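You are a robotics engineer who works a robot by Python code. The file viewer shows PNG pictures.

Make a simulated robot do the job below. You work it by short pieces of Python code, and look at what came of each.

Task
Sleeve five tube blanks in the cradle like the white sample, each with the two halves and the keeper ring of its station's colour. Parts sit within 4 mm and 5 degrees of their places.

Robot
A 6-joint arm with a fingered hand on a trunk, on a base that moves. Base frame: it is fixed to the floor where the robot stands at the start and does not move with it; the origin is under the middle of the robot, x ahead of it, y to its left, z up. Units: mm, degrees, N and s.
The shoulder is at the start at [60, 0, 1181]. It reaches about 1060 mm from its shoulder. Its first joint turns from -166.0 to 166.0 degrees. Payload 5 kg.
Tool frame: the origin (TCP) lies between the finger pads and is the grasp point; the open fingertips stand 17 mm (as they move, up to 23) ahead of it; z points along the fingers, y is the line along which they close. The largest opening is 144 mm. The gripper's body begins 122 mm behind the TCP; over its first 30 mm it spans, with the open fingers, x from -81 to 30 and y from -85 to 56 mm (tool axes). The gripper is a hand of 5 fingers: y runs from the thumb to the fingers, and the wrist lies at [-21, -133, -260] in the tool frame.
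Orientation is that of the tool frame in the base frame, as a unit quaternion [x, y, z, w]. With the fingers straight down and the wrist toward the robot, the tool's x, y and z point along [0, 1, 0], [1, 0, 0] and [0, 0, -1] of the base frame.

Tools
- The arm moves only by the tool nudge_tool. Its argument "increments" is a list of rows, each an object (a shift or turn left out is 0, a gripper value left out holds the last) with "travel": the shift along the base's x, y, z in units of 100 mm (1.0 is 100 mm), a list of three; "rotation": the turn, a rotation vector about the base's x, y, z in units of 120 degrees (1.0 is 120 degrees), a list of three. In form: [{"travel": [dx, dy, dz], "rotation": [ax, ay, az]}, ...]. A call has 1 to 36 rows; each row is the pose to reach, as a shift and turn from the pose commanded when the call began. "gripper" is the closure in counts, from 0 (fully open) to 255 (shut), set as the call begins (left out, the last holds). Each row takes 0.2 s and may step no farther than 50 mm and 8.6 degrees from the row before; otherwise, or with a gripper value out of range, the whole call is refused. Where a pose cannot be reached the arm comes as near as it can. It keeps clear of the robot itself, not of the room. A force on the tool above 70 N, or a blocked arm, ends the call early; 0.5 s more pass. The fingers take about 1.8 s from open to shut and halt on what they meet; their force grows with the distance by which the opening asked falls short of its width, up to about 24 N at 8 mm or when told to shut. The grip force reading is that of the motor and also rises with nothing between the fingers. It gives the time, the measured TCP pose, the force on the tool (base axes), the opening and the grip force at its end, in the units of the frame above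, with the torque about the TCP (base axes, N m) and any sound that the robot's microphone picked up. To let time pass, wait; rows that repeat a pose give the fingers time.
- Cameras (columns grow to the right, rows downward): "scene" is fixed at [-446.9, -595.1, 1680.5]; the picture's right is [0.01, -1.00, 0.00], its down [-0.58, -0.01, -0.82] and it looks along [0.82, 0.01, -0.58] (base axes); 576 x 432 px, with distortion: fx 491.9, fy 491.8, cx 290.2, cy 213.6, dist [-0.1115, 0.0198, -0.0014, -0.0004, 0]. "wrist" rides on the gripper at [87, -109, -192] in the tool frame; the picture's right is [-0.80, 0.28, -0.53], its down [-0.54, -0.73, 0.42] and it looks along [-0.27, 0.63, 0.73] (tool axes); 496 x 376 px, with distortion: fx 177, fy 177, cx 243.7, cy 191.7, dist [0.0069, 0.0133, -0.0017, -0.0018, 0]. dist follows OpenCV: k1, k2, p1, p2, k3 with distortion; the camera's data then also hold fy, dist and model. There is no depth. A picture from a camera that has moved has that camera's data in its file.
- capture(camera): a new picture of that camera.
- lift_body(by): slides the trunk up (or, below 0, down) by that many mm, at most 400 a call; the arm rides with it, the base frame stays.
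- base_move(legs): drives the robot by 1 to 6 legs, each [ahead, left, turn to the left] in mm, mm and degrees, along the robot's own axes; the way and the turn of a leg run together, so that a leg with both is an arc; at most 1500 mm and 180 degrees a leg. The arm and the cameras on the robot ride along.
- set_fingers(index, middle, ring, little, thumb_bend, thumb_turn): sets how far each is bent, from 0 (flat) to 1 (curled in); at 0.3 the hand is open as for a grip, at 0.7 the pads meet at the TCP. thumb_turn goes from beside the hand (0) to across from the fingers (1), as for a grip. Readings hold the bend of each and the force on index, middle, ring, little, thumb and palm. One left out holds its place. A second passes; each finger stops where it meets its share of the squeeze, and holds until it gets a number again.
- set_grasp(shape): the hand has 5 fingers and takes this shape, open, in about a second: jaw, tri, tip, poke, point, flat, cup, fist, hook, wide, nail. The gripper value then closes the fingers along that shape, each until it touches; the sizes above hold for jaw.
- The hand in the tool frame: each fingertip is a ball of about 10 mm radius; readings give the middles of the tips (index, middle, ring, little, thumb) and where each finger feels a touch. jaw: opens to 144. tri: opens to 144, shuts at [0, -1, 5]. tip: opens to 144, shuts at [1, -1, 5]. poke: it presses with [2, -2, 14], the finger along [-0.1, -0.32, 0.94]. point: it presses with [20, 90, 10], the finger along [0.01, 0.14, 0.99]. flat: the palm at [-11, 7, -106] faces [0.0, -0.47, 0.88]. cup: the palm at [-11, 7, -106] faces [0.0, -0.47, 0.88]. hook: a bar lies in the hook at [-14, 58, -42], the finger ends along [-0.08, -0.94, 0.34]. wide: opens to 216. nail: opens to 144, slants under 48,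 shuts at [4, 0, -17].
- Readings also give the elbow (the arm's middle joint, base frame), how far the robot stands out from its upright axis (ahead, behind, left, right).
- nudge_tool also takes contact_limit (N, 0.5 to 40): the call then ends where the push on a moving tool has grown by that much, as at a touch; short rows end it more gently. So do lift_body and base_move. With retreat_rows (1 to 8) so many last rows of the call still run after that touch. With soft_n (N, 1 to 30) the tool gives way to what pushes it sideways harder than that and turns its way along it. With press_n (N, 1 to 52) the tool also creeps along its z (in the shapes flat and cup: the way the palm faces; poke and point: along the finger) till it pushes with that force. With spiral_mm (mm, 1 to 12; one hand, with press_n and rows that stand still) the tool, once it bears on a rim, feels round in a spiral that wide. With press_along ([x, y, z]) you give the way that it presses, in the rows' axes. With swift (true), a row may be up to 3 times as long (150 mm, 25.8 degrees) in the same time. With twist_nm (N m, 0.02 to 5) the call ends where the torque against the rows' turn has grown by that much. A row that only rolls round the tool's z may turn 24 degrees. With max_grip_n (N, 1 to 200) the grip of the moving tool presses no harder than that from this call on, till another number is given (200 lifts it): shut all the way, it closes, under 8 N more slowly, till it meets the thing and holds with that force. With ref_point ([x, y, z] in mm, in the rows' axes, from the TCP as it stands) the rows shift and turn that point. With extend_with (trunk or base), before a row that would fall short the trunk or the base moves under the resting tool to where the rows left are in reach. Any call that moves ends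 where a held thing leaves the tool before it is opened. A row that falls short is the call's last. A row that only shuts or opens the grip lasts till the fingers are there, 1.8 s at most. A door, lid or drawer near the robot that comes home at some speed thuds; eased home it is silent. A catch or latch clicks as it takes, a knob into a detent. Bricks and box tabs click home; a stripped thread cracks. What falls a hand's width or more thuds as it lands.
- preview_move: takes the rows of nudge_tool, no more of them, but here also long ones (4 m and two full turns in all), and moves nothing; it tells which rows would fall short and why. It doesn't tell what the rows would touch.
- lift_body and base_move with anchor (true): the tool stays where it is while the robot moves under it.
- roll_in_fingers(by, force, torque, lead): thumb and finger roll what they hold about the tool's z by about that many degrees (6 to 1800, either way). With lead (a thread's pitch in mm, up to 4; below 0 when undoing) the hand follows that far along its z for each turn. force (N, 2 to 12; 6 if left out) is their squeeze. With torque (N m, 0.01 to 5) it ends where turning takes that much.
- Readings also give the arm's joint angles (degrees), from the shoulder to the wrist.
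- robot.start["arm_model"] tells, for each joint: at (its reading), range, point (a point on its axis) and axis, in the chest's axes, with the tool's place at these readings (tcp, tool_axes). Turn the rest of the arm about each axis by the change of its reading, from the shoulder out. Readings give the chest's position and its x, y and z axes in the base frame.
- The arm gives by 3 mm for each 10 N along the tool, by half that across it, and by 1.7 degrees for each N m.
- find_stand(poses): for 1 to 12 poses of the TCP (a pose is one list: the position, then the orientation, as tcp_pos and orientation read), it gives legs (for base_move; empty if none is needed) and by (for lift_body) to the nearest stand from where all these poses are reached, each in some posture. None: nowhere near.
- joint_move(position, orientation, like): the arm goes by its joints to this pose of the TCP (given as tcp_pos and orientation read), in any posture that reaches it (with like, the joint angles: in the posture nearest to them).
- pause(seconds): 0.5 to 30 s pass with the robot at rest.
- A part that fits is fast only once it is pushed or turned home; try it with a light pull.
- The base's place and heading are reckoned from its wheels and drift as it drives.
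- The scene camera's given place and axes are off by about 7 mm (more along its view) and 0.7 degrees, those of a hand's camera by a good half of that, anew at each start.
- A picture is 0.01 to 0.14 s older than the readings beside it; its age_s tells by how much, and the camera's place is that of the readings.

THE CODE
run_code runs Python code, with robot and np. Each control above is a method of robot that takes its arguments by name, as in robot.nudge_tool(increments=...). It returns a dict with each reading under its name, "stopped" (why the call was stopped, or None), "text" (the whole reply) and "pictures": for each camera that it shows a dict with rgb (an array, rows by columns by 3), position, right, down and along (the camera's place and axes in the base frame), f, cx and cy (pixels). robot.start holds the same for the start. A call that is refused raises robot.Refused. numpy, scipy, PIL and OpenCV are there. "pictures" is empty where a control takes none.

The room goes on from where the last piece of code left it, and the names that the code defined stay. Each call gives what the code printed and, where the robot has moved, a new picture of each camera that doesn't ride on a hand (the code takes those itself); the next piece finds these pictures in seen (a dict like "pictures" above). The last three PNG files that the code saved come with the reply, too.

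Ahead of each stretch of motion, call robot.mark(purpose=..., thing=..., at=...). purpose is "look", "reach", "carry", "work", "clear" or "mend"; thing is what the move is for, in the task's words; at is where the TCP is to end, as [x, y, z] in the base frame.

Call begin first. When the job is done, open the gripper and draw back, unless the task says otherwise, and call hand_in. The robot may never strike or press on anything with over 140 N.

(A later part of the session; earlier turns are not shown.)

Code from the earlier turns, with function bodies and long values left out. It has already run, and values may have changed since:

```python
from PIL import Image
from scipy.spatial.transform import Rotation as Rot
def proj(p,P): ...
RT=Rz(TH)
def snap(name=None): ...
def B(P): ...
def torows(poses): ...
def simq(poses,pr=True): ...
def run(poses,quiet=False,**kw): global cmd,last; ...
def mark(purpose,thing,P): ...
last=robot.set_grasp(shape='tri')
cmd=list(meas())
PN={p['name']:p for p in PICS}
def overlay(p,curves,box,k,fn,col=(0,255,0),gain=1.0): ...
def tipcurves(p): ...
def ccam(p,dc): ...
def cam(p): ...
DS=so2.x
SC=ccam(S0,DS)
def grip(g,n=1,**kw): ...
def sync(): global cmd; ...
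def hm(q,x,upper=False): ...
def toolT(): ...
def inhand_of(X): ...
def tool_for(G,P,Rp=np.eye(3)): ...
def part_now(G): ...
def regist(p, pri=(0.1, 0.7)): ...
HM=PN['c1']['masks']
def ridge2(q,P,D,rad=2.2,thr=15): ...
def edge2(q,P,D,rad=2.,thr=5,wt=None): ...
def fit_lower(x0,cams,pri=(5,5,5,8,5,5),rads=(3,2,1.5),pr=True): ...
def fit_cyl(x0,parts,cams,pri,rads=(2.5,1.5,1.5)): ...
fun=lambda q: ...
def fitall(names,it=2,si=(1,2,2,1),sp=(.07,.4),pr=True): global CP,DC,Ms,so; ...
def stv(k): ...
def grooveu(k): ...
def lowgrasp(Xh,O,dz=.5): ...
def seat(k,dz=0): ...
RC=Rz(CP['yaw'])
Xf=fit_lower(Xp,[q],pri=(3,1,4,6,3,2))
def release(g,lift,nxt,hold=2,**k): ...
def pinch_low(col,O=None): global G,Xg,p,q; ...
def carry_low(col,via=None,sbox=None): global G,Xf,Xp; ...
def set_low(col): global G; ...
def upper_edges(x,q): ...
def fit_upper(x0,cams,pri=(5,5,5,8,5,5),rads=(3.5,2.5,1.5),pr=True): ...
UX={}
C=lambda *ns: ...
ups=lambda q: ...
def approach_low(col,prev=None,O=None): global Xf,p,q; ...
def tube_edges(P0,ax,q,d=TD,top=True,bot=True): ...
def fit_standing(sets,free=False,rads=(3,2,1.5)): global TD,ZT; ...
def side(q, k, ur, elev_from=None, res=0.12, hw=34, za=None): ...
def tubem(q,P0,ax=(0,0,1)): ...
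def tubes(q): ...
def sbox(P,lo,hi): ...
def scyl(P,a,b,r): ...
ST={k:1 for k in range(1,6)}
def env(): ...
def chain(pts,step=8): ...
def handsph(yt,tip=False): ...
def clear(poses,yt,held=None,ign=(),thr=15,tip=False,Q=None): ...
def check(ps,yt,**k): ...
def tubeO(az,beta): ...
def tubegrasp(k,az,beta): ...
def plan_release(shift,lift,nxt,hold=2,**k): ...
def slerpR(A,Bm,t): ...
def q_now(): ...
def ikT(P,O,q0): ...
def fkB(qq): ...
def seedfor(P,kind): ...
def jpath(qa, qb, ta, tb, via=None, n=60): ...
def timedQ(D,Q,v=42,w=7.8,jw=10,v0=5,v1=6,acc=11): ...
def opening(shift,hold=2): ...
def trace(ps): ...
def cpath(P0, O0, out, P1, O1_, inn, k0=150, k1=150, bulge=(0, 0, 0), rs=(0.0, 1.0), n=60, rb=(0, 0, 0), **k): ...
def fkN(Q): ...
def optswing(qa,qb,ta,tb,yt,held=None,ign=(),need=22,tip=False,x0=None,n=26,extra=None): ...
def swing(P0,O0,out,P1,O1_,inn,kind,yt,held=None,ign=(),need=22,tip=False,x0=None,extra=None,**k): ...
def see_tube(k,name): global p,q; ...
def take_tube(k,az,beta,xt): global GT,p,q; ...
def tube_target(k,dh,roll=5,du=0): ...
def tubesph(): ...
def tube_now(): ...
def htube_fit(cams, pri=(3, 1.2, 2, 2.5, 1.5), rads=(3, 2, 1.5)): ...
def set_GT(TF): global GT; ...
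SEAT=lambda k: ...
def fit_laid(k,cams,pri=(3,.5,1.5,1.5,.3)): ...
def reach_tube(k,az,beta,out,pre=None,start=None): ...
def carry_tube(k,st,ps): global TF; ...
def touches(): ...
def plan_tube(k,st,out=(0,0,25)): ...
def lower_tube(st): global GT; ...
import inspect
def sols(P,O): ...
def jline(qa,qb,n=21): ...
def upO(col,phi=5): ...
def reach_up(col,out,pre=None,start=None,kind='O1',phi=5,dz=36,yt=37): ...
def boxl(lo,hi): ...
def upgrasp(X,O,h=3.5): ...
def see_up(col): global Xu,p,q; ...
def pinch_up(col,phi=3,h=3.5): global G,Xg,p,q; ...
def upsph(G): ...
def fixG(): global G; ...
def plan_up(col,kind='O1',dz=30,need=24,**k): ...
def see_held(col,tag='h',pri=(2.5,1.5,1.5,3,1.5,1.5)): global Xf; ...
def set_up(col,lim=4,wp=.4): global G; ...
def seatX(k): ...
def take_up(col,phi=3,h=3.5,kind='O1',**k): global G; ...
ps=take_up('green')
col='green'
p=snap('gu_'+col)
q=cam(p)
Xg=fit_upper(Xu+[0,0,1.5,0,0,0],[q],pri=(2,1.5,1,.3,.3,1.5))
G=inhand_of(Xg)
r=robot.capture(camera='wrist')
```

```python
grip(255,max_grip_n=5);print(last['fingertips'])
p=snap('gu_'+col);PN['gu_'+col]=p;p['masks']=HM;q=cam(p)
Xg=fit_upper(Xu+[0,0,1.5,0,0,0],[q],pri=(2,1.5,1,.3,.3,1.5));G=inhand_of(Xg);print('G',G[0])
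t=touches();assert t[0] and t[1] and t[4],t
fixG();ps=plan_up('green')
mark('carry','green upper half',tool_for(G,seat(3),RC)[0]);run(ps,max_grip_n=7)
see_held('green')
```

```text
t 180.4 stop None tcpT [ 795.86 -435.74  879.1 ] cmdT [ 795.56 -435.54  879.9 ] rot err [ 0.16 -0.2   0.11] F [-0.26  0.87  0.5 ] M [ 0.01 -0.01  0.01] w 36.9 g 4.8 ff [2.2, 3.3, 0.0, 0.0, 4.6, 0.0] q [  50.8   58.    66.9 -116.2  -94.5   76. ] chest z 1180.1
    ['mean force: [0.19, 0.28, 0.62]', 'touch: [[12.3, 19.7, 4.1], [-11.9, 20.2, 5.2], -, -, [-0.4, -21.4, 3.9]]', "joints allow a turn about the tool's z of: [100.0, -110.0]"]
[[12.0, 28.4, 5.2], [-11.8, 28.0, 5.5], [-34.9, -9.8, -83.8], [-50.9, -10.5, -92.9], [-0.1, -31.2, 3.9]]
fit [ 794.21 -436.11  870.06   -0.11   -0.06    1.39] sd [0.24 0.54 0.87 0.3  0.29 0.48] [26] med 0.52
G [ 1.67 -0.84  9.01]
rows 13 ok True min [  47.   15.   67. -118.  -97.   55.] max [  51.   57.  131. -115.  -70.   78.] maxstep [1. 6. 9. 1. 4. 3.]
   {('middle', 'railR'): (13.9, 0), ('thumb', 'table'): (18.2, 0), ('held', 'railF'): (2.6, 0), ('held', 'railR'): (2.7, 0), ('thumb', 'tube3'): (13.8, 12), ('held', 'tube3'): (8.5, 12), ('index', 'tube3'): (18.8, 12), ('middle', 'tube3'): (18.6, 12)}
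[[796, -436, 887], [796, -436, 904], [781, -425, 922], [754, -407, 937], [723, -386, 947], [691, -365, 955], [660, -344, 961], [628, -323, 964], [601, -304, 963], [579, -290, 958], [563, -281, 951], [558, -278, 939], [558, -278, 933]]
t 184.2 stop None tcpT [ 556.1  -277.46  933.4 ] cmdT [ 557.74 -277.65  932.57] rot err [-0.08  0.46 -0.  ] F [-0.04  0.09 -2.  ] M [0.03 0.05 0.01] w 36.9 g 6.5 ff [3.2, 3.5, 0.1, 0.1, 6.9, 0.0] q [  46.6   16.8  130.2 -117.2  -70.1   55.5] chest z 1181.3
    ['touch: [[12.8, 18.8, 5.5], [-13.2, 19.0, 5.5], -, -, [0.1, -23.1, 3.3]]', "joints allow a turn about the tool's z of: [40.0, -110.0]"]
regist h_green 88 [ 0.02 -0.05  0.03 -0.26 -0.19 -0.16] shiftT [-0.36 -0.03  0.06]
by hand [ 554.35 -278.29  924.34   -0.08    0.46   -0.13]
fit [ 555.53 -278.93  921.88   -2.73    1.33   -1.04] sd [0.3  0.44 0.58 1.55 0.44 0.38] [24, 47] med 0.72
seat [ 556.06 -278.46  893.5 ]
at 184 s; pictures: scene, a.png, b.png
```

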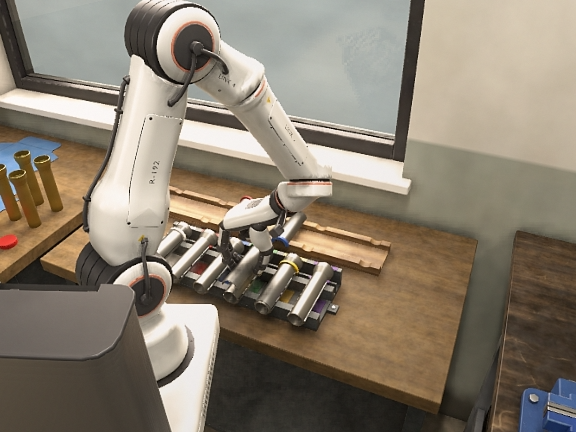

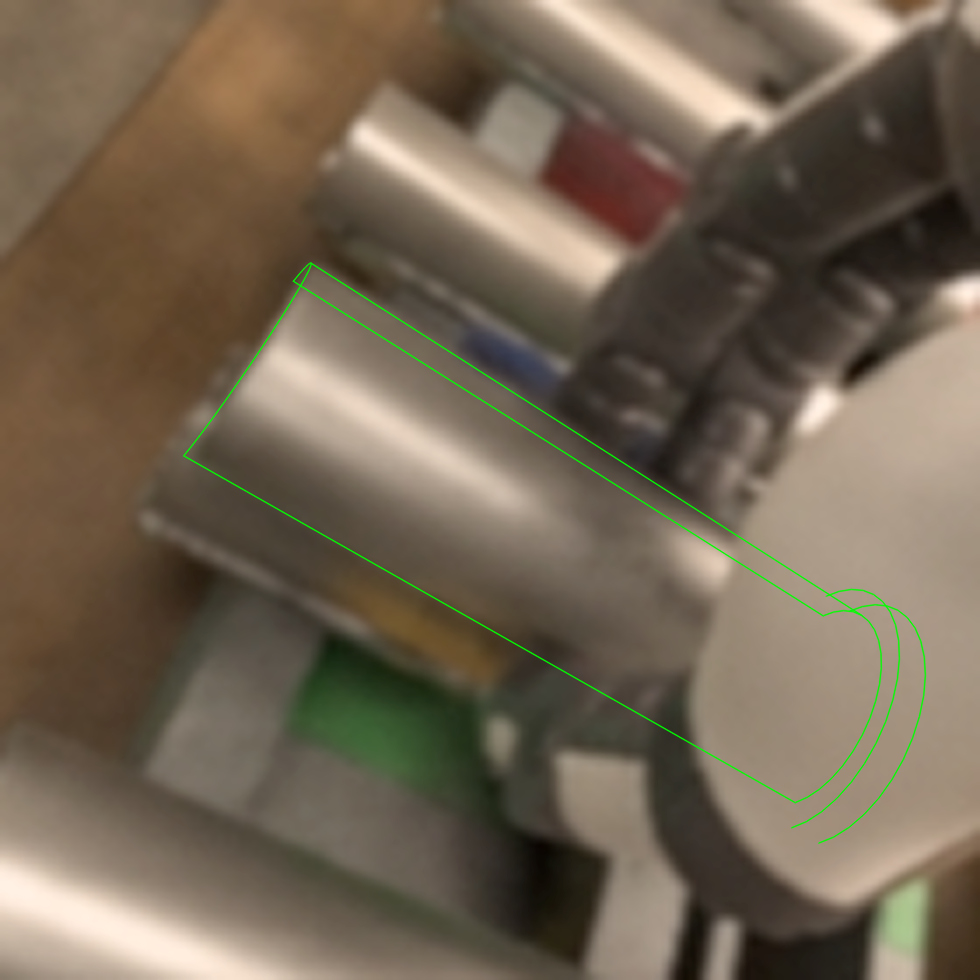

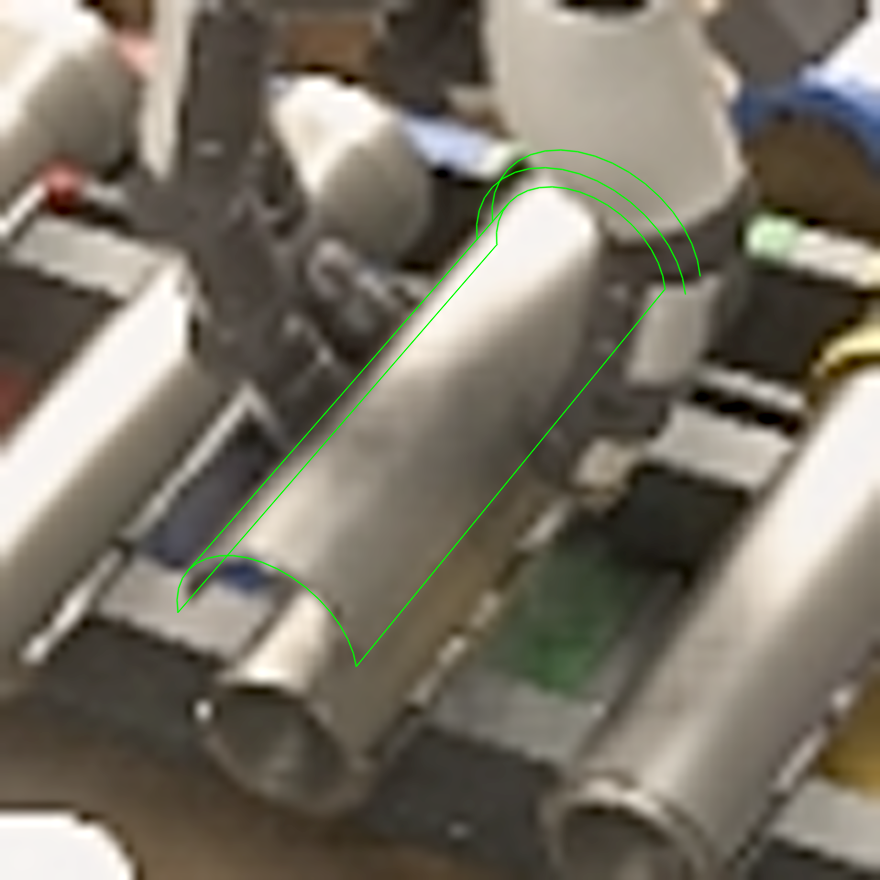

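```python
Xf[2]=.5*(Xf[2]+part_now(G)[2])
set_up('green')
```

```text
t 186.3 stop stopped in row 5: the force on the tool changed by as much as was asked; the commanded pose now lies on the row's line, as far along as the tool got tcpT [ 558.07 -275.96  904.1 ] cmdT [ 558.07 -275.96  904.1 ] rot err [0. 0. 0.] F [ 0.5   0.87 -0.2 ] M [ 0.01 -0.03  0.  ] w 36.9 g 6.8 ff [2.6, 3.5, 0.0, 0.0, 5.2, 0.0] q [  47.1   21.2  130.4 -115.5  -66.4   49. ] chest z 1181.3
    ['touch: [[12.5, 19.4, 5.9], [-13.5, 19.0, 6.6], -, -, [-0.7, -22.3, 2.7]]', "joints allow a turn about the tool's z of: [40.0, -110.0]", "stopped in row 5: the force on the tool changed by as much as was asked; the commanded pose now lies on the row's line, as far along as the tool got"]
part [ 557.68 -277.31  893.79   -0.2    -0.22   -0.52] seat [ 556.06 -278.46  893.5 ]
regist s_green 89 [ 0.07 -0.01  0.03  0.36 -0.24 -1.64] shiftT [-0.33 -0.84  1.43]
by hand [ 557.68 -277.31  893.79   -0.2    -0.22   -0.52]
fit [ 557.44 -277.14  892.02   -2.47    1.39   -1.29] sd [0.42 0.55 0.79 1.72 0.59 0.46] [20, 35] med 0.99
seat [ 556.06 -278.46  893.5 ]
at 186 s; pictures: scene, a.png, b.png
```

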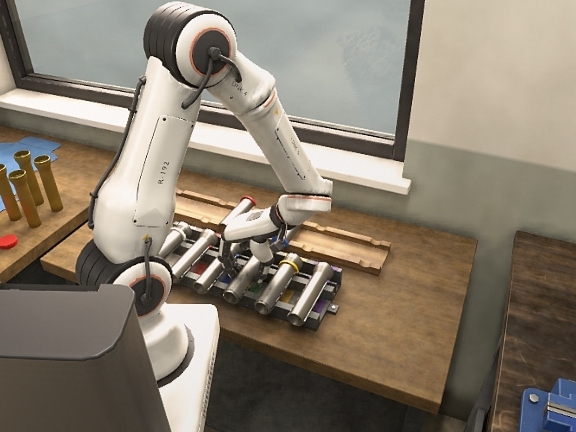

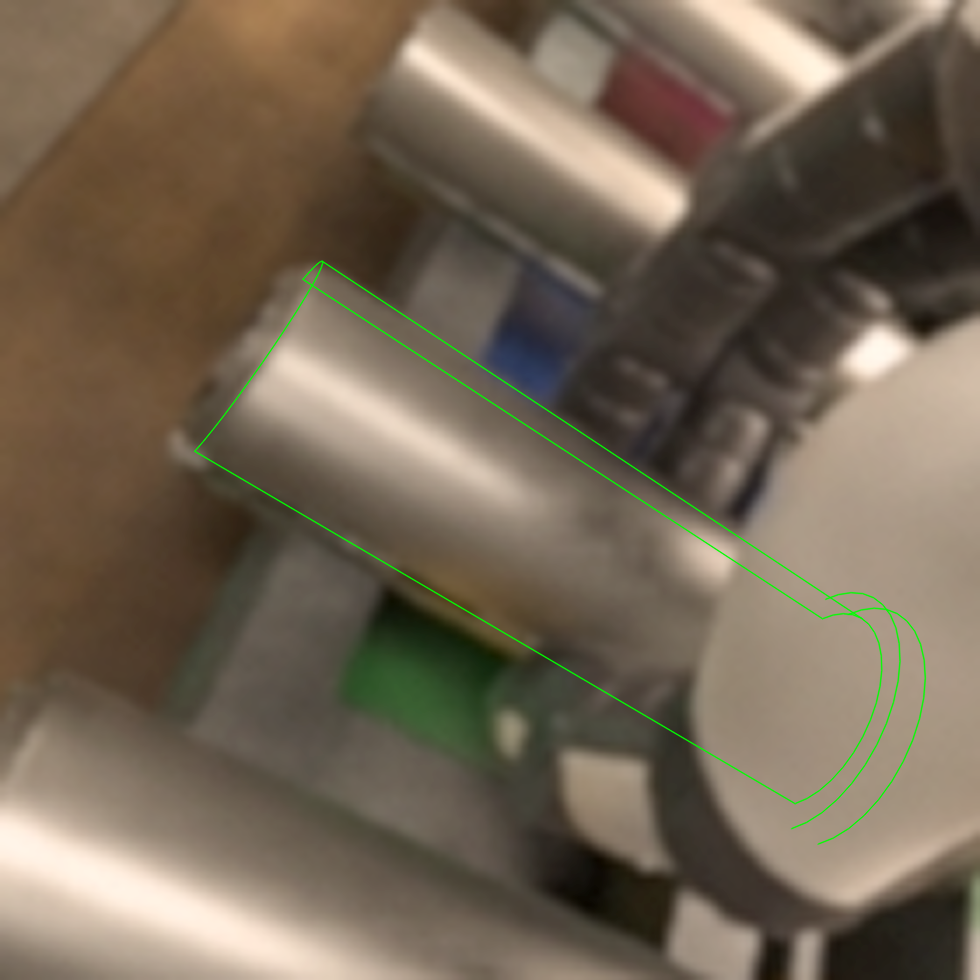

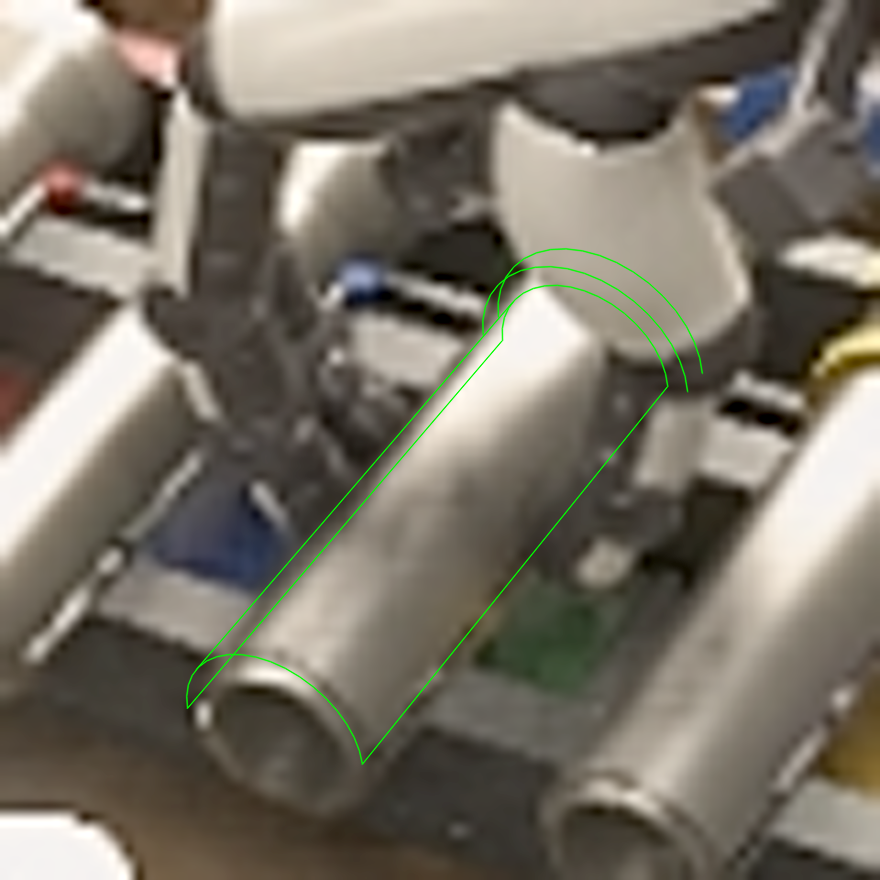

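```python
ims=[side(q,3,(465,530),res=.12),side(q,4,(465,530),res=.12)]
ims2=[side(cam(PN['s_yellow']),4,(465,530),res=.12),side(cam(PN['s_yellow']),3,(465,530),res=.12)]
Image.fromarray((np.clip(np.concatenate([np.concatenate(ims,1),np.concatenate(ims2,1)],0)*1.35,0,255)).astype(np.uint8)).save('a.png')
```

```text
at 186 s; pictures: a.png
```

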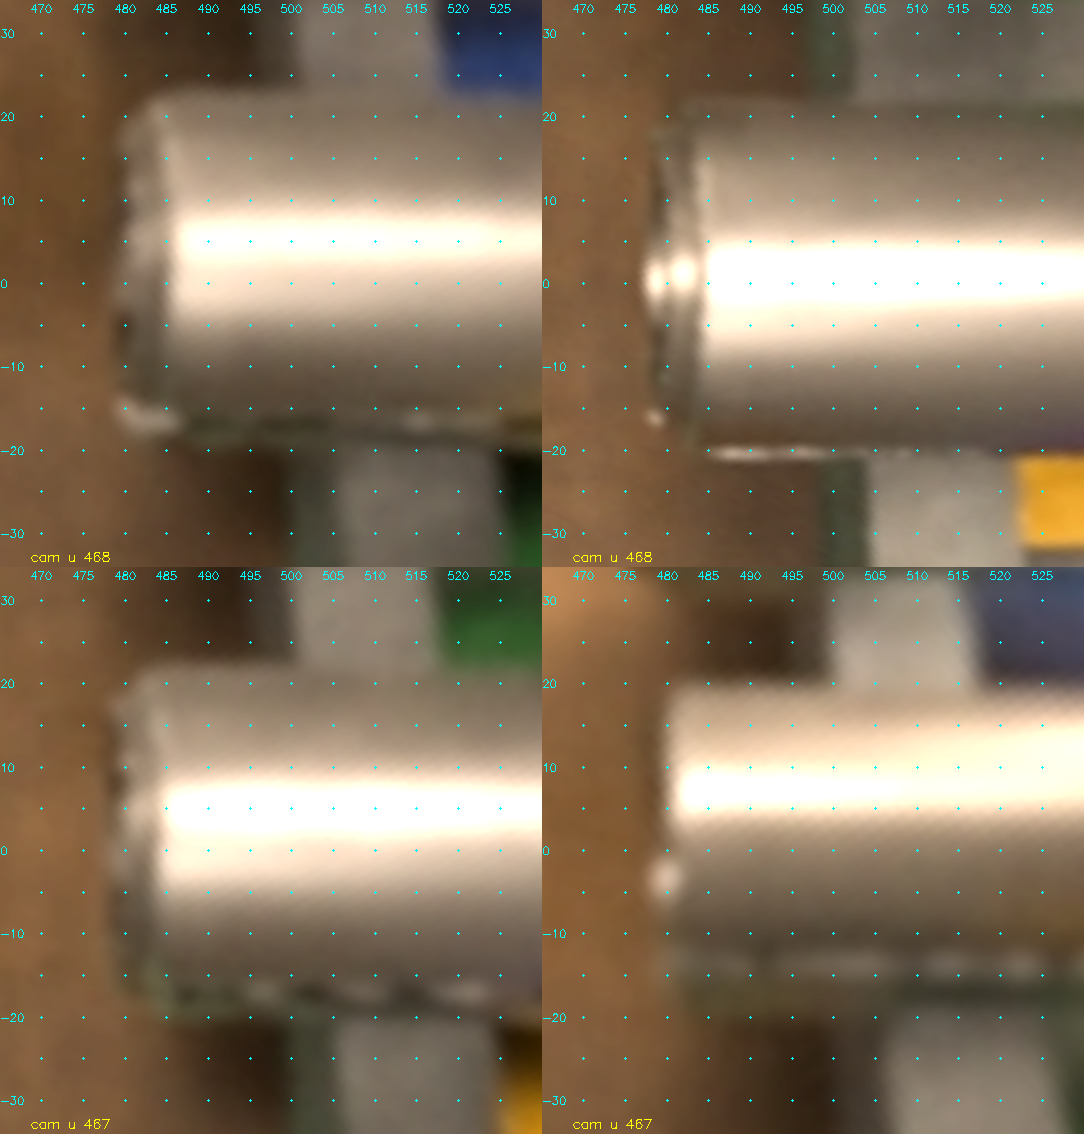

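```python
sync();P_,R_=toolT()
run([(B(P_+[-1.6,-.8,-1.2]),cmd[1].copy())])
p=snap('s2_green');PN['s2_green']=p;p['masks']=HM;q=regist(p)
Image.fromarray((np.clip(np.concatenate([side(q,3,(465,530),res=.12),side(q,4,(465,530),res=.12)],1)*1.35,0,255)).astype(np.uint8)).save('b.png')
ST[3]=3
for k_ in UX: UX[k_][2]=871.5
pre,P_,R_=opening([0,0,-.5])
ps,Pg=reach_up('purple',[0,0,32],pre,(P_,R_),phi=2)
```

```text
t 186.8 stop None tcpT [ 558.5  -276.97  902.7 ] cmdT [ 556.47 -276.76  902.9 ] rot err [0. 0. 0.] F [2.55 3.17 0.2 ] M [ 0.02 -0.04  0.05] w 36.9 g 6.7 ff [3.6, 4.6, 0.0, 0.0, 5.1, 0.0] q [  47.2   21.2  130.6 -115.5  -66.3   48.8] chest z 1181.4
    ['touch: [[11.4, 19.5, 6.3], [-13.4, 20.1, 6.8], -, -, [-0.1, -21.3, 2.4]]', "joints allow a turn about the tool's z of: [40.0, -110.0]"]
regist s2_green 86 [ 0.17 -0.04  0.08 -0.15 -0.59 -1.  ] shiftT [-0.73 -0.28  0.87]
rows 20 ok True min [  -4.   14.   71. -116.  -72.   49.] max [  48.   52.  131. -112.  -56.  101.] maxstep [6. 4. 6. 1. 2. 6.]
   {('index', 'saddleF'): (16.3, 1), ('index', 'low2'): (9.5, 1), ('index', 'tube2'): (7.5, 1), ('index', 'sleeve3'): (8.2, 0), ('index', 'tube3'): (11.8, 1), ('middle', 'saddleR'): (18.5, 1), ('middle', 'low2'): (7.7, 1), ('middle', 'tube2'): (3.2, 1), ('middle', 'sleeve3'): (7.8, 1), ('middle', 'tube3'): (11.4, 1), ('thumb', 'sleeve3'): (4.5, 1), ('thumb', 'tube3'): (7.9, 0), ('thumb', 'sleeve4'): (9.5, 1), ('thumb', 'tube4'): (13.2, 1), ('thumb', 'Upurple'): (19.6, 19)}
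[[559, -277, 902], [559, -277, 902], [559, -277, 911], [559, -277, 929], [566, -268, 954], [588, -238, 965], [609, -203, 969], [627, -166, 969], [644, -129, 967], [660, -92, 965], [677, -54, 961], [694, -18, 957], [713, 19, 952], [731, 55, 948], [749, 91, 944], [764, 124, 939], [775, 151, 936], [782, 172, 931], [785, 182, 923], [785, 182, 916]]
final {('index', 'railF'): (11.5, 2), ('index', 'Upurple'): (6.9, 2), ('middle', 'Upurple'): (6.9, 2), ('thumb', 'Upurple'): (5.6, 2), ('thumb', 'table'): (11.7, 2), ('thumb', 'railF'): (22.2, 2), ('index', 'table'): (16.8, 2), ('middle', 'table'): (16.8, 2), ('middle', 'railR'): (21.9, 2)}
at 187 s; pictures: scene, b.png
```

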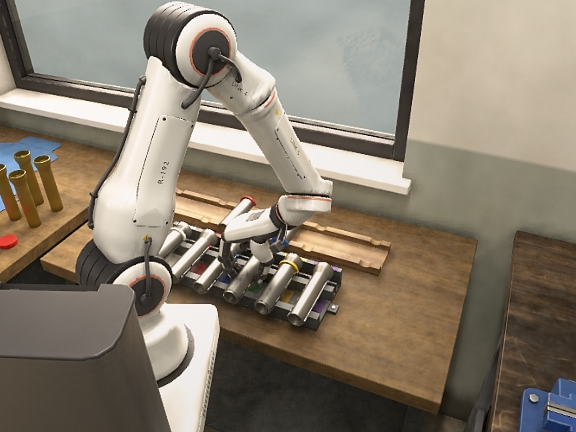

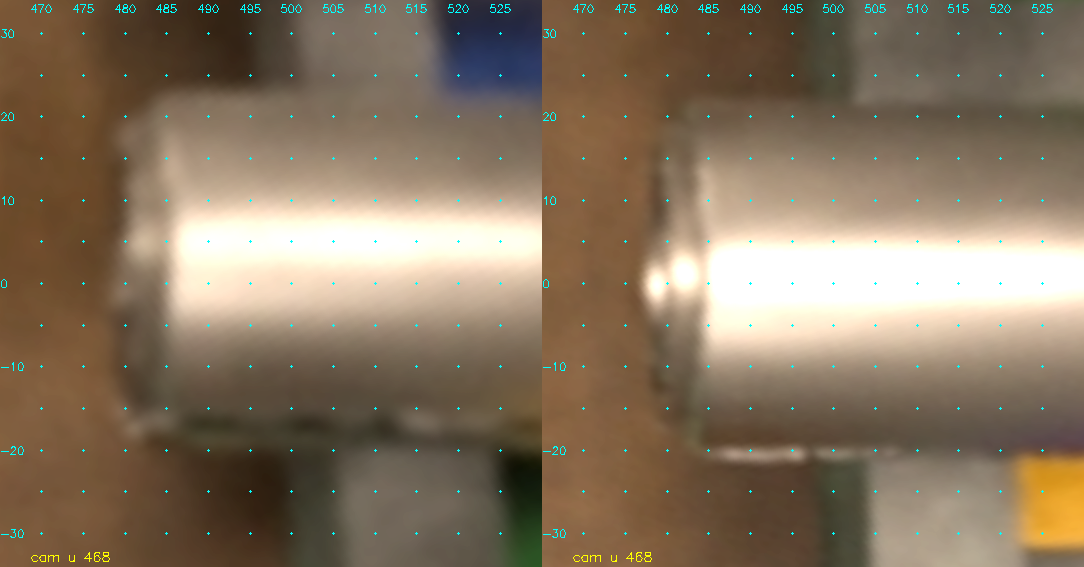

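```python
sync();P_,R_=toolT()
mark('carry','green upper half',P_+[-2.5,.5,0])
run([(B(P_+[-2.5,.6,0]),cmd[1].copy())])
p=snap('s3_green');PN['s3_green']=p;p['masks']=HM;q=regist(p)
Image.fromarray((np.clip(np.concatenate([side(q,3,(465,530),res=.12),side(q,4,(465,530),res=.12)],1)*1.35,0,255)).astype(np.uint8)).save('b.png')
```

```text
t 187.4 stop None tcpT [ 556.68 -277.54  902.5 ] cmdT [ 556.   -276.37  902.7 ] rot err [ 0.02 -0.11 -0.  ] F [4.33 2.84 1.1 ] M [ 0.04 -0.01 -0.01] w 37.1 g 7.1 ff [3.3, 4.8, 0.0, 0.0, 5.0, 0.0] q [  47.3   21.   130.9 -115.5  -66.1   48.5] chest z 1181.4
    ['touch: [[12.8, 19.6, 6.5], [-11.7, 19.0, 6.0], -, -, [-0.6, -21.5, 2.6]]', "joints allow a turn about the tool's z of: [40.0, -110.0]"]
regist s3_green 81 [ 0.19 -0.03 -0.    0.43 -0.63 -0.1 ] shiftT [-0.02  0.48  0.6 ]
at 187 s; pictures: scene, b.png
```

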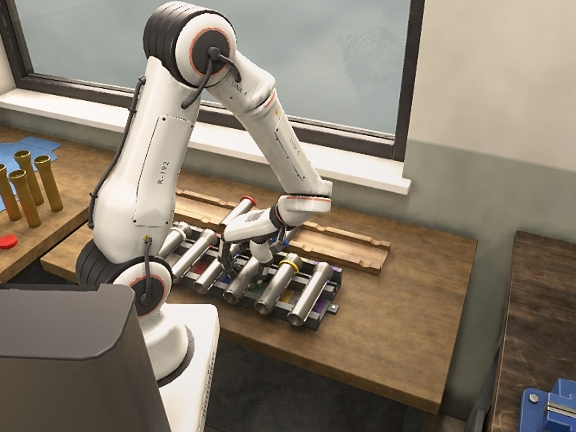

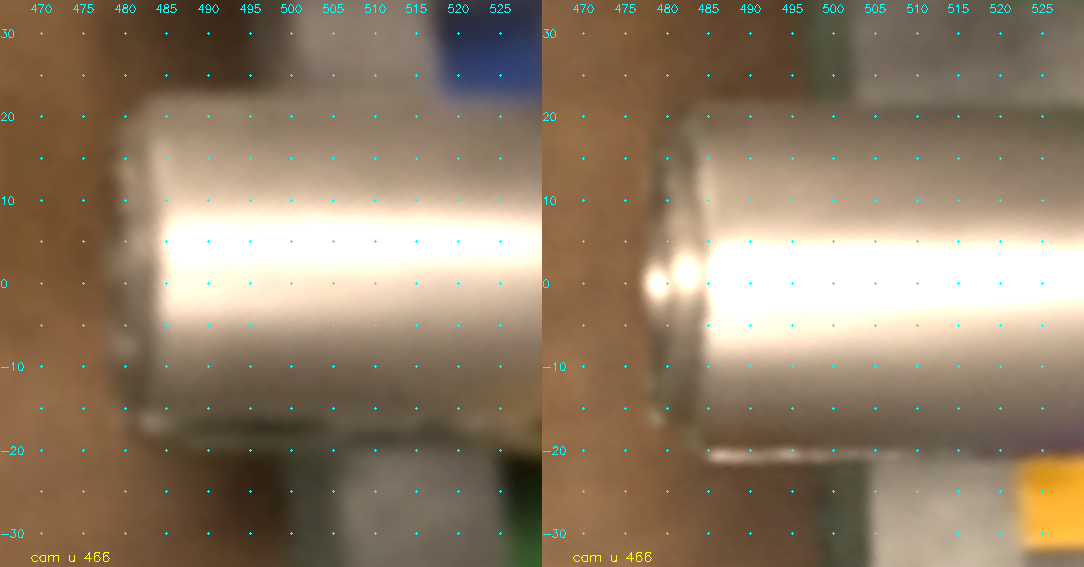

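```python
pre,P_,R_=opening([.5,.6,0])
ps,Pg=reach_up('purple',[0,0,32],pre,(P_,R_),phi=2)
mark('reach','purple upper half',Pg);run(ps,gripper=160)
see_up('purple')
sc=ccam(robot.capture(camera='scene')['pictures']['scene'],DS)
cx,cy=proj(SC,B([556,stv(3),905]))[0].round().astype(int)
overlay(sc,hm(sc,seatX(3),True)+hm(sc,seatX(4),True),(cx-45,cy-40,cx+65,cy+50),10,'b.png',gain=1.3)
```

```text
rows 20 ok True min [  -4.   14.   71. -116.  -72.   48.] max [  48.   52.  131. -112.  -56.  101.] maxstep [6. 4. 6. 1. 2. 6.]
   {('index', 'saddleF'): (15.0, 0), ('index', 'low2'): (9.6, 1), ('index', 'tube2'): (7.7, 1), ('index', 'sleeve3'): (8.0, 0), ('index', 'tube3'): (11.5, 0), ('middle', 'low2'): (8.0, 1), ('middle', 'tube2'): (3.4, 1), ('middle', 'sleeve3'): (7.6, 0), ('middle', 'tube3'): (11.2, 0), ('thumb', 'sleeve3'): (4.4, 1), ('thumb', 'tube3'): (7.9, 1), ('thumb', 'sleeve4'): (9.3, 0), ('thumb', 'tube4'): (13.0, 0), ('middle', 'saddleR'): (19.8, 1), ('thumb', 'Upurple'): (19.6, 19)}
[[557, -277, 902], [557, -277, 902], [557, -277, 911], [557, -277, 930], [565, -267, 954], [587, -237, 965], [608, -202, 968], [626, -166, 969], [643, -129, 967], [660, -91, 964], [676, -54, 961], [694, -18, 957], [712, 19, 952], [731, 55, 948], [749, 91, 943], [764, 124, 939], [775, 151, 936], [782, 172, 931], [785, 182, 923], [785, 182, 916]]
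final {('index', 'railF'): (11.5, 2), ('index', 'Upurple'): (6.9, 2), ('middle', 'Upurple'): (6.9, 2), ('thumb', 'Upurple'): (5.6, 2), ('thumb', 'table'): (11.7, 2), ('thumb', 'railF'): (22.2, 2), ('index', 'table'): (16.8, 2), ('middle', 'table'): (16.8, 2), ('middle', 'railR'): (21.9, 2)}
t 194.2 stop None tcpT [782.82 182.85 913.6 ] cmdT [785.47 182.26 915.92] rot err [ 0.36 -0.11  0.36] F [-0.52 -0.55  0.4 ] M [ 0.02 -0.04  0.  ] w 53.9 g 0.1 ff [0.1, 0.0, 0.0, 0.0, 0.0, 0.0] q [  -3.9   52.2   71.7 -115.5  -56.2   99.9] chest z 1181.5
    ["joints allow a turn about the tool's z of: [40.0, -40.0]"]
fit [786.77 181.55 871.06  -0.02   0.03 180.01] sd [0.28 0.61 0.92 0.3  0.3  0.43] [24] med 0.3
was [785.47 181.63 871.5   -0.     0.01 180.32]
at 194 s; pictures: scene, a.png, b.png
```

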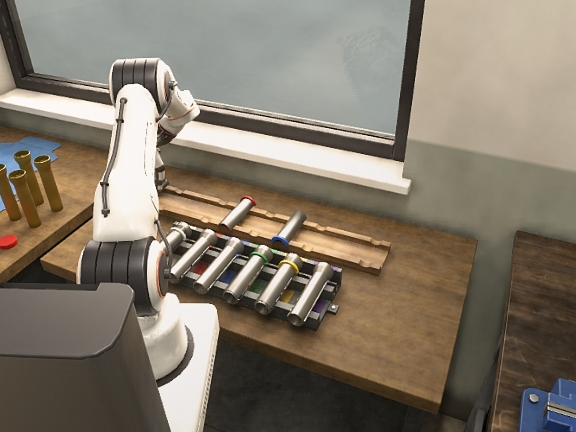

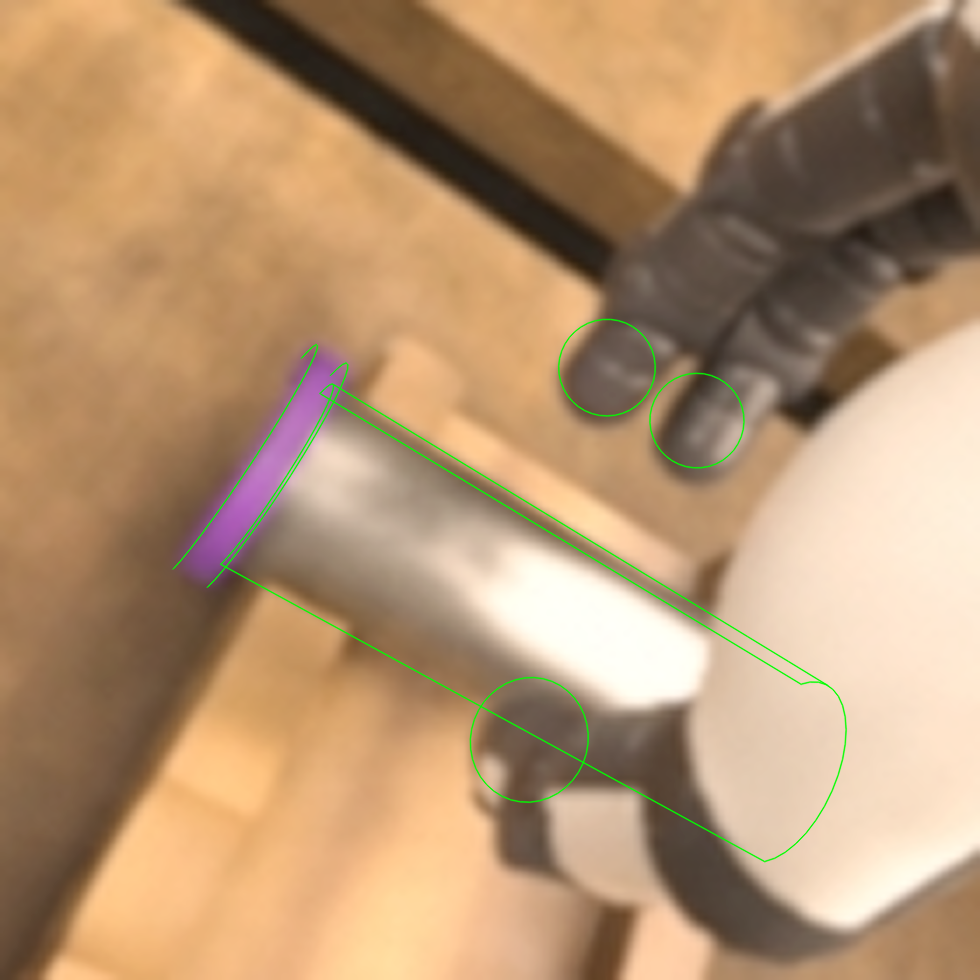

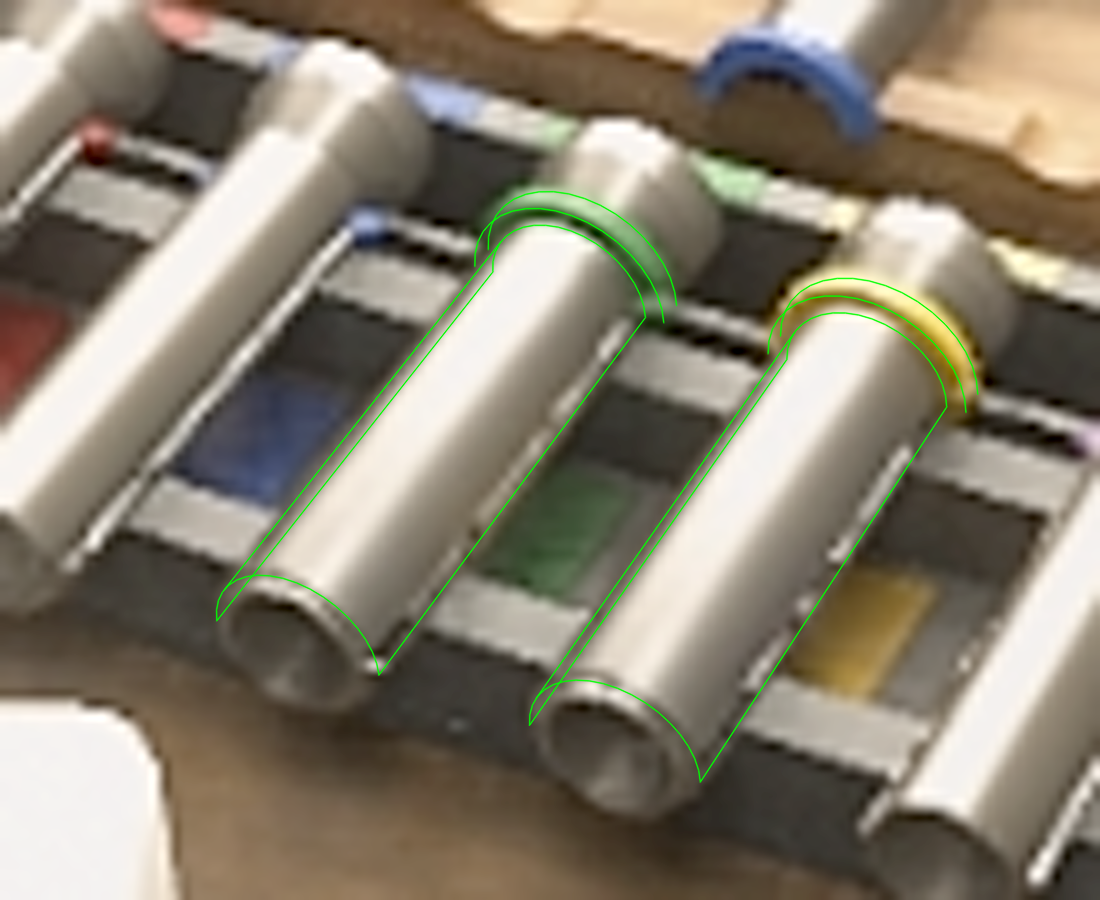

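```python
src=inspect.getsource(optswing).replace("np.maximum(0,25-np.abs(Q[:,4]))*.7","np.maximum(0,25-np.abs(Q[:,4]))*(.7 if qa[4]*qb[4]>0 else 0)")
exec(src,globals())
ps=take_up('purple',phi=2,h=4,kind='O2b',need=30)
if ps:
    r=robot.preview_move(increments=torows(ps[:36]));print(r['text'])
    print(simq(ps,False)[1].round().astype(int))
```

```text
t 195.9 stop None tcpT [788.28 182.05 880.1 ] cmdT [786.77 182.18 879.98] rot err [-0.16  0.15 -0.02] F [-0.38  0.38  1.2 ] M [ 0.03 -0.02  0.  ] w 53.9 g 0.0 ff [0.1, 0.0, 0.0, 0.0, 0.1, 0.1] q [  -4.    55.8   70.3 -115.3  -53.9   98.1] chest z 1181.4
    ["joints allow a turn about the tool's z of: [40.0, -40.0]"]
t 197.4 stop None tcpT [787.76 183.24 880.7 ] cmdT [786.77 182.18 879.98] rot err [-0.13  0.04 -0.13] F [-0.14 -0.17 -0.1 ] M [ 0.02  0.03 -0.02] w 38.1 g 5.0 ff [2.4, 2.1, 0.0, 0.0, 4.1, 0.0] q [  -4.    55.7   70.4 -115.3  -53.8   98.1] chest z 1181.5
    ['mean force: [-0.08, 0.36, 0.22]', 'touch: [[13.0, 20.1, 7.4], [-12.9, 19.7, 7.6], -, -, [-0.3, -22.6, 6.6]]', "joints allow a turn about the tool's z of: [40.0, -40.0]"]
[[13.5, 28.1, 5.9], [-13.7, 29.4, 5.5], [-35.0, -10.2, -84.2], [-50.5, -10.1, -92.6], [0.2, -31.2, 3.9]]
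fit [785.49 180.48 870.05  -0.09   0.05 180.91] sd [0.28 0.59 0.9  0.3  0.3  0.54] [20] med 0.55
G [ 2.26 -3.11 10.56]
[ 2.26 -1.7   9.73]
rows 31 ok True min [  -4.   -1.   71. -116.  -55.   98.] max [ 29.  55. 143. -72.  54. 123.] maxstep [3. 4. 6. 3. 5. 3.]
   {('index', 'railF'): (16.9, 0), ('held', 'railF'): (4.5, 0), ('held', 'railR'): (4.6, 0), ('thumb', 'tube5'): (14.5, 30), ('held', 'tube5'): (8.5, 30), ('index', 'tube5'): (19.2, 30), ('middle', 'tube5'): (18.8, 30)}
[[788, 183, 889], [788, 181, 908], [787, 161, 917], [784, 138, 924], [780, 115, 930], [775, 93, 934], [769, 72, 938], [763, 50, 942], [756, 29, 945], [748, 6, 948], [741, -17, 950], [733, -40, 952], [725, -65, 954], [716, -90, 957], [708, -115, 959], [699, -141, 961], [690, -166, 964], [681, -192, 967], [672, -217, 969], [662, -241, 972], [652, -265, 974], [641, -289, 976], [630, -313, 977], [618, -336, 977], [606, -359, 976], [592, -382, 973], [579, -404, 969], [567, -421, 962], [557, -435, 953], [553, -440, 940], [553, -440, 933]]
would fall short: row 15, 30 (row 15: the arm can't take that pose from this posture; short by 24.0 mm and 6.0 degrees; another posture of the arm reaches the last pose; with extend_with the robot looks for a place from which the rows are in reach)
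fingertips at the last pose, as now bent (base frame): [[333.0, -654.0, 928.0], [309.0, -644.0, 929.0], [306.0, -597.0, 1018.0], [292.0, -589.0, 1026.0], [346.0, -595.0, 928.0]]
[[  -4   55   71 -115  -54   98]
 [  -4   53   72 -116  -55  100]
 [  -2   49   77 -115  -53  101]
 [  -1   46   82 -114  -49  102]
 [   1   42   88 -112  -45  103]
 [   2   38   94 -111  -41  103]
 [   3   35  100 -109  -36  104]
 [   4   31  105 -107  -31  104]
 [   5   28  110 -105  -27  104]
 [   6   24  115 -102  -22  104]
 [   6   21  120 -100  -16  103]
 [   7   18  124  -98  -11  103]
 [   7   15  127  -95   -6  103]
 [   8   12  131  -93   -1  103]
 [   8   10  134  -90    4  102]
 [   8    7  136  -88   10  102]
 [   9    5  138  -85   15  102]
 [   9    4  140  -83   20  102]
 [  10    2  141  -81   25  102]
 [  11    1  142  -79   29  102]
 [  12    0  142  -77   34  103]
 [  14   -1  143  -76   38  103]
 [  15   -1  143  -74   41  104]
 [  17   -1  143  -73   45  106]
 [  20   -1  143  -72   48  107]
 [  22    0  143  -72   51  109]
 [  25    1  143  -72   53  112]
 [  27    2  143  -72   54  114]
 [  29    4  143  -73   54  117]
 [  29    6  143  -75   53  121]
 [  29    7  143  -76   53  123]]
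at 197 s; pictures: scene, a.png
```

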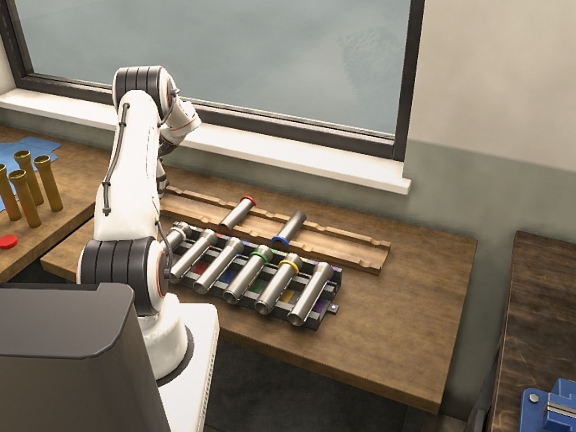

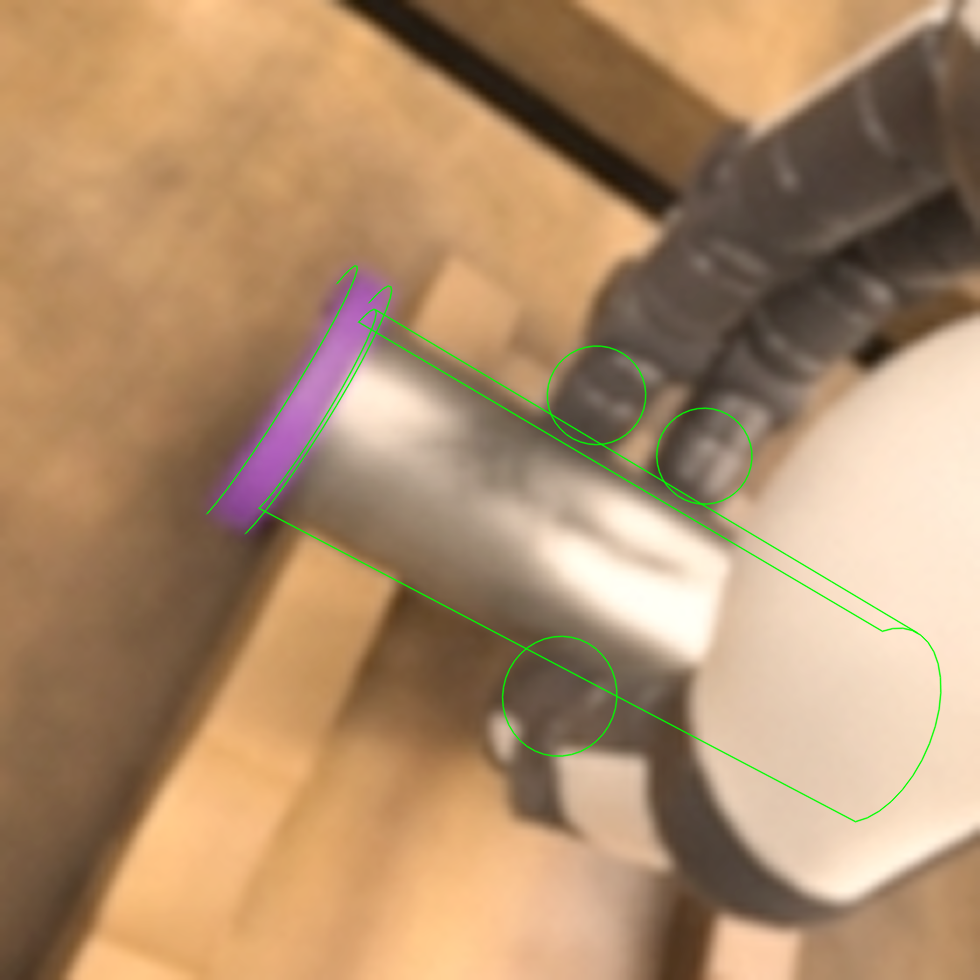

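```python
def pv(ps_):
    t=robot.preview_move(increments=torows(ps_[:36]))['text'];return t.split('\n')[0][:420]
Q0=simq(ps,False)[1]
print('drop14',pv(ps[:13]+ps[14:]))
print('drop14,15',pv(ps[:13]+ps[15:]))
print('drop13-16',pv(ps[:12]+ps[16:]))
for n in(14,15,16,17,20,29,30): print(n,pv(ps[:n]))
sync();P_,R_=toolT();Pt,Ot=tool_for(G,seat(5,30),RC)
psa=swing(P_,R_,[0,0,22],Pt,Ot,[0,0,-8],'O2a',30,held=upsph(G),need=30,w=7.8,jw=14)
ok,Qa=check(psa,30,held=upsph(G),thr=20);trace(psa);print(pv(psa));print(Qa.round().astype(int)[::2])
```

```text
drop14 would fall short: row 14, 29 (row 14: the arm can't take that pose from this posture; short by 24.0 mm and 6.0 degrees; another posture of the arm reaches the last pose; with extend_with the robot looks for a place from which the rows are in reach)
drop14,15 would fall short: row 14, 28 (row 14: the arm can't take that pose from this posture; short by 51.0 mm and 13.0 degrees; another posture of the arm reaches the last pose; with extend_with the robot looks for a place from which the rows are in reach)
drop13-16 would fall short: row 13, 26 (row 13: the arm can't take that pose from this posture; short by 77.0 mm and 20.0 degrees; another posture of the arm reaches the last pose; with extend_with the robot looks for a place from which the rows are in reach)
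14 every row is in reach
15 would fall short: row 15 (row 15: the arm can't take that pose from this posture; short by 24.0 mm and 6.0 degrees; another posture of the arm reaches the last pose; with extend_with the robot looks for a place from which the rows are in reach)
16 would fall short: row 15 (row 15: the arm can't take that pose from this posture; short by 24.0 mm and 6.0 degrees; another posture of the arm reaches the last pose; with extend_with the robot looks for a place from which the rows are in reach)
17 would fall short: row 15 (row 15: the arm can't take that pose from this posture; short by 24.0 mm and 6.0 degrees; another posture of the arm reaches the last pose; with extend_with the robot looks for a place from which the rows are in reach)
20 would fall short: row 15 (row 15: the arm can't take that pose from this posture; short by 24.0 mm and 6.0 degrees; another posture of the arm reaches the last pose; with extend_with the robot looks for a place from which the rows are in reach)
29 would fall short: row 15 (row 15: the arm can't take that pose from this posture; short by 24.0 mm and 6.0 degrees; another posture of the arm reaches the last pose; with extend_with the robot looks for a place from which the rows are in reach)
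30 would fall short: row 15, 30 (row 15: the arm can't take that pose from this posture; short by 24.0 mm and 6.0 degrees; another posture of the arm reaches the last pose; with extend_with the robot looks for a place from which the rows are in reach)
rows 30 ok True min [  -4.    4.   71. -115.  -55.  -32.] max [ 29.  55. 143. 135. -36. 100.] maxstep [ 3.  4.  7. 12.  2.  6.]
   {('index', 'railF'): (16.7, 0), ('held', 'railF'): (4.2, 0), ('held', 'railR'): (4.3, 0), ('held', 'tube5'): (8.5, 29), ('index', 'tube5'): (19.2, 29), ('middle', 'tube5'): (18.8, 29), ('thumb', 'tube5'): (14.5, 29)}
[[788, 183, 889], [788, 181, 907], [790, 156, 917], [792, 129, 924], [792, 104, 930], [793, 81, 936], [793, 59, 941], [793, 37, 944], [793, 14, 947], [791, -9, 949], [789, -33, 950], [785, -57, 951], [781, -82, 952], [776, -107, 953], [771, -133, 955], [765, -159, 957], [759, -185, 961], [752, -212, 964], [744, -240, 968], [733, -267, 972], [719, -295, 975], [702, -322, 976], [681, -348, 976], [657, -373, 975], [629, -395, 972], [602, -413, 967], [578, -426, 960], [560, -436, 952], [553, -440, 941], [553, -440, 933]]
would fall short: row 29 (row 29: joint 3 at its end (1 is at the shoulder); short by 14.0 mm and 348.0 degrees; another posture of the arm reaches the last pose; with extend_with the robot looks for a place from which the rows are in reach)
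[[  -4   55   71 -115  -54   98]
 [  -1   49   78 -110  -54   96]
 [   5   42   92  -94  -49   84]
 [  10   36  104  -77  -45   73]
 [  12   31  115  -58  -42   61]
 [  14   26  124  -37  -39   50]
 [  14   22  132  -15  -37   39]
 [  14   18  137    9  -36   28]
 [  13   14  141   33  -37   16]
 [  13   11  143   58  -39    5]
 [  13    8  143   81  -42   -5]
 [  16    6  143  102  -46  -15]
 [  21    4  143  121  -51  -25]
 [  26    4  143  132  -54  -31]
 [  29    6  143  134  -53  -31]]
at 197 s; pictures: scene
```

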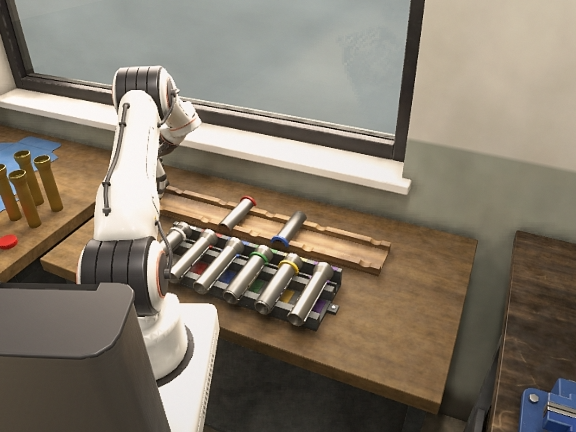

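```python
def torows(poses):
    rows=[];prev=np.zeros(3)
    for p_,R_ in poses:
        rv=np.degrees(Rot.from_matrix(R_@cmd[1].T).as_rotvec());n=np.linalg.norm(rv)
        if n>90:
            alt=rv*(1-360/n)
            if np.linalg.norm(alt-prev)<np.linalg.norm(rv-prev): rv=alt
        prev=rv;rows.append({'travel':[float(x) for x in (p_-cmd[0])/100],'rotation':[float(x) for x in rv/120]})
    return rows
rows=torows(psa);rv=np.array([r['rotation'] for r in rows])*120
print(rv.round()[::2],np.linalg.norm(np.diff(rv,axis=0),axis=1).round(1));print(pv(psa))
print([ (RT.T@x[1])[:,2].round(2).tolist() for x in psa[::4]])
```

```text
[[  -0.    0.   -0.]
 [   3.   -0.   -5.]
 [  11.   -1.  -17.]
 [  16.   -3.  -31.]
 [  19.   -5.  -46.]
 [  21.   -7.  -61.]
 [  21.   -8.  -76.]
 [  21.  -10.  -91.]
 [  21.  -12. -106.]
 [  20.  -14. -121.]
 [  18.  -16. -136.]
 [  14.  -14. -151.]
 [   8.  -10. -166.]
 [   3.   -3. -177.]
 [   0.   -0. -181.]] [0.4 5.2 7.1 7.5 7.6 7.6 7.6 7.6 7.6 7.6 7.6 7.6 7.6 7.6 7.6 7.6 7.6 7.6 7.6 7.7 7.8 7.9 8.1 8.3 7.6 6.2 4.4 1.6 0. ]
every row is in reach
[[-0.0, 0.03, -1.0], [-0.02, 0.21, -0.98], [0.11, 0.34, -0.93], [0.25, 0.3, -0.92], [0.34, 0.17, -0.92], [0.34, -0.0, -0.94], [0.15, -0.08, -0.99], [0.0, -0.03, -1.0]]
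at 197 s; pictures: scene
```

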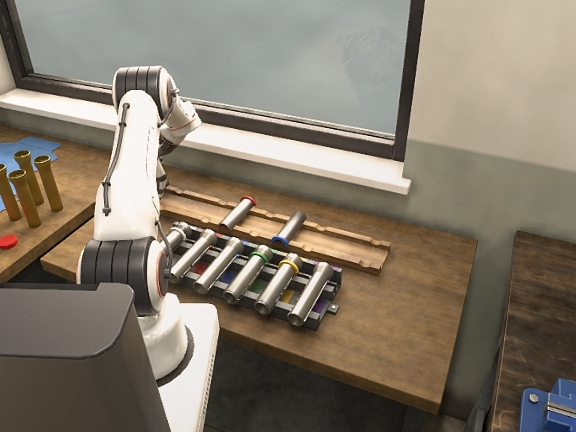

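```python
mark('carry','purple upper half',tool_for(G,seat(5),RC)[0]);run(psa,max_grip_n=7)
see_held('purple')
```

```text
t 198.7 stop stopped in row 4: the held thing left the tool; the commanded pose is now the measured one tcpT [789.88 168.47 913.2 ] cmdT [789.88 168.47 913.2 ] rot err [0. 0. 0.] F [-0.45  0.03 -0.5 ] M [-0.02 -0.01  0.03] w 21.1 g 0.0 ff [0.0, 0.0, 0.0, 0.1, 0.1, 0.0] q [  -2.3   51.1   74.4 -113.3  -54.5   98.3] chest z 1181.5
    ["joints allow a turn about the tool's z of: [40.0, -40.0]", 'stopped in row 4: the held thing left the tool; the commanded pose is now the measured one']
few
regist h_purple 0 [0. 0. 0. 0. 0. 0.] shiftT [0. 0. 0.]
by hand [787.44 167.46 903.42   0.99  -2.29 178.43]
fit [786.43 166.35 902.41   0.37  -3.29 179.12] sd [0.57 0.62 0.91 1.3  1.42 0.57] [17, 17] med 0.69
seat [ 555.7  -438.48  893.5 ]
at 199 s; pictures: scene, a.png, b.png
```

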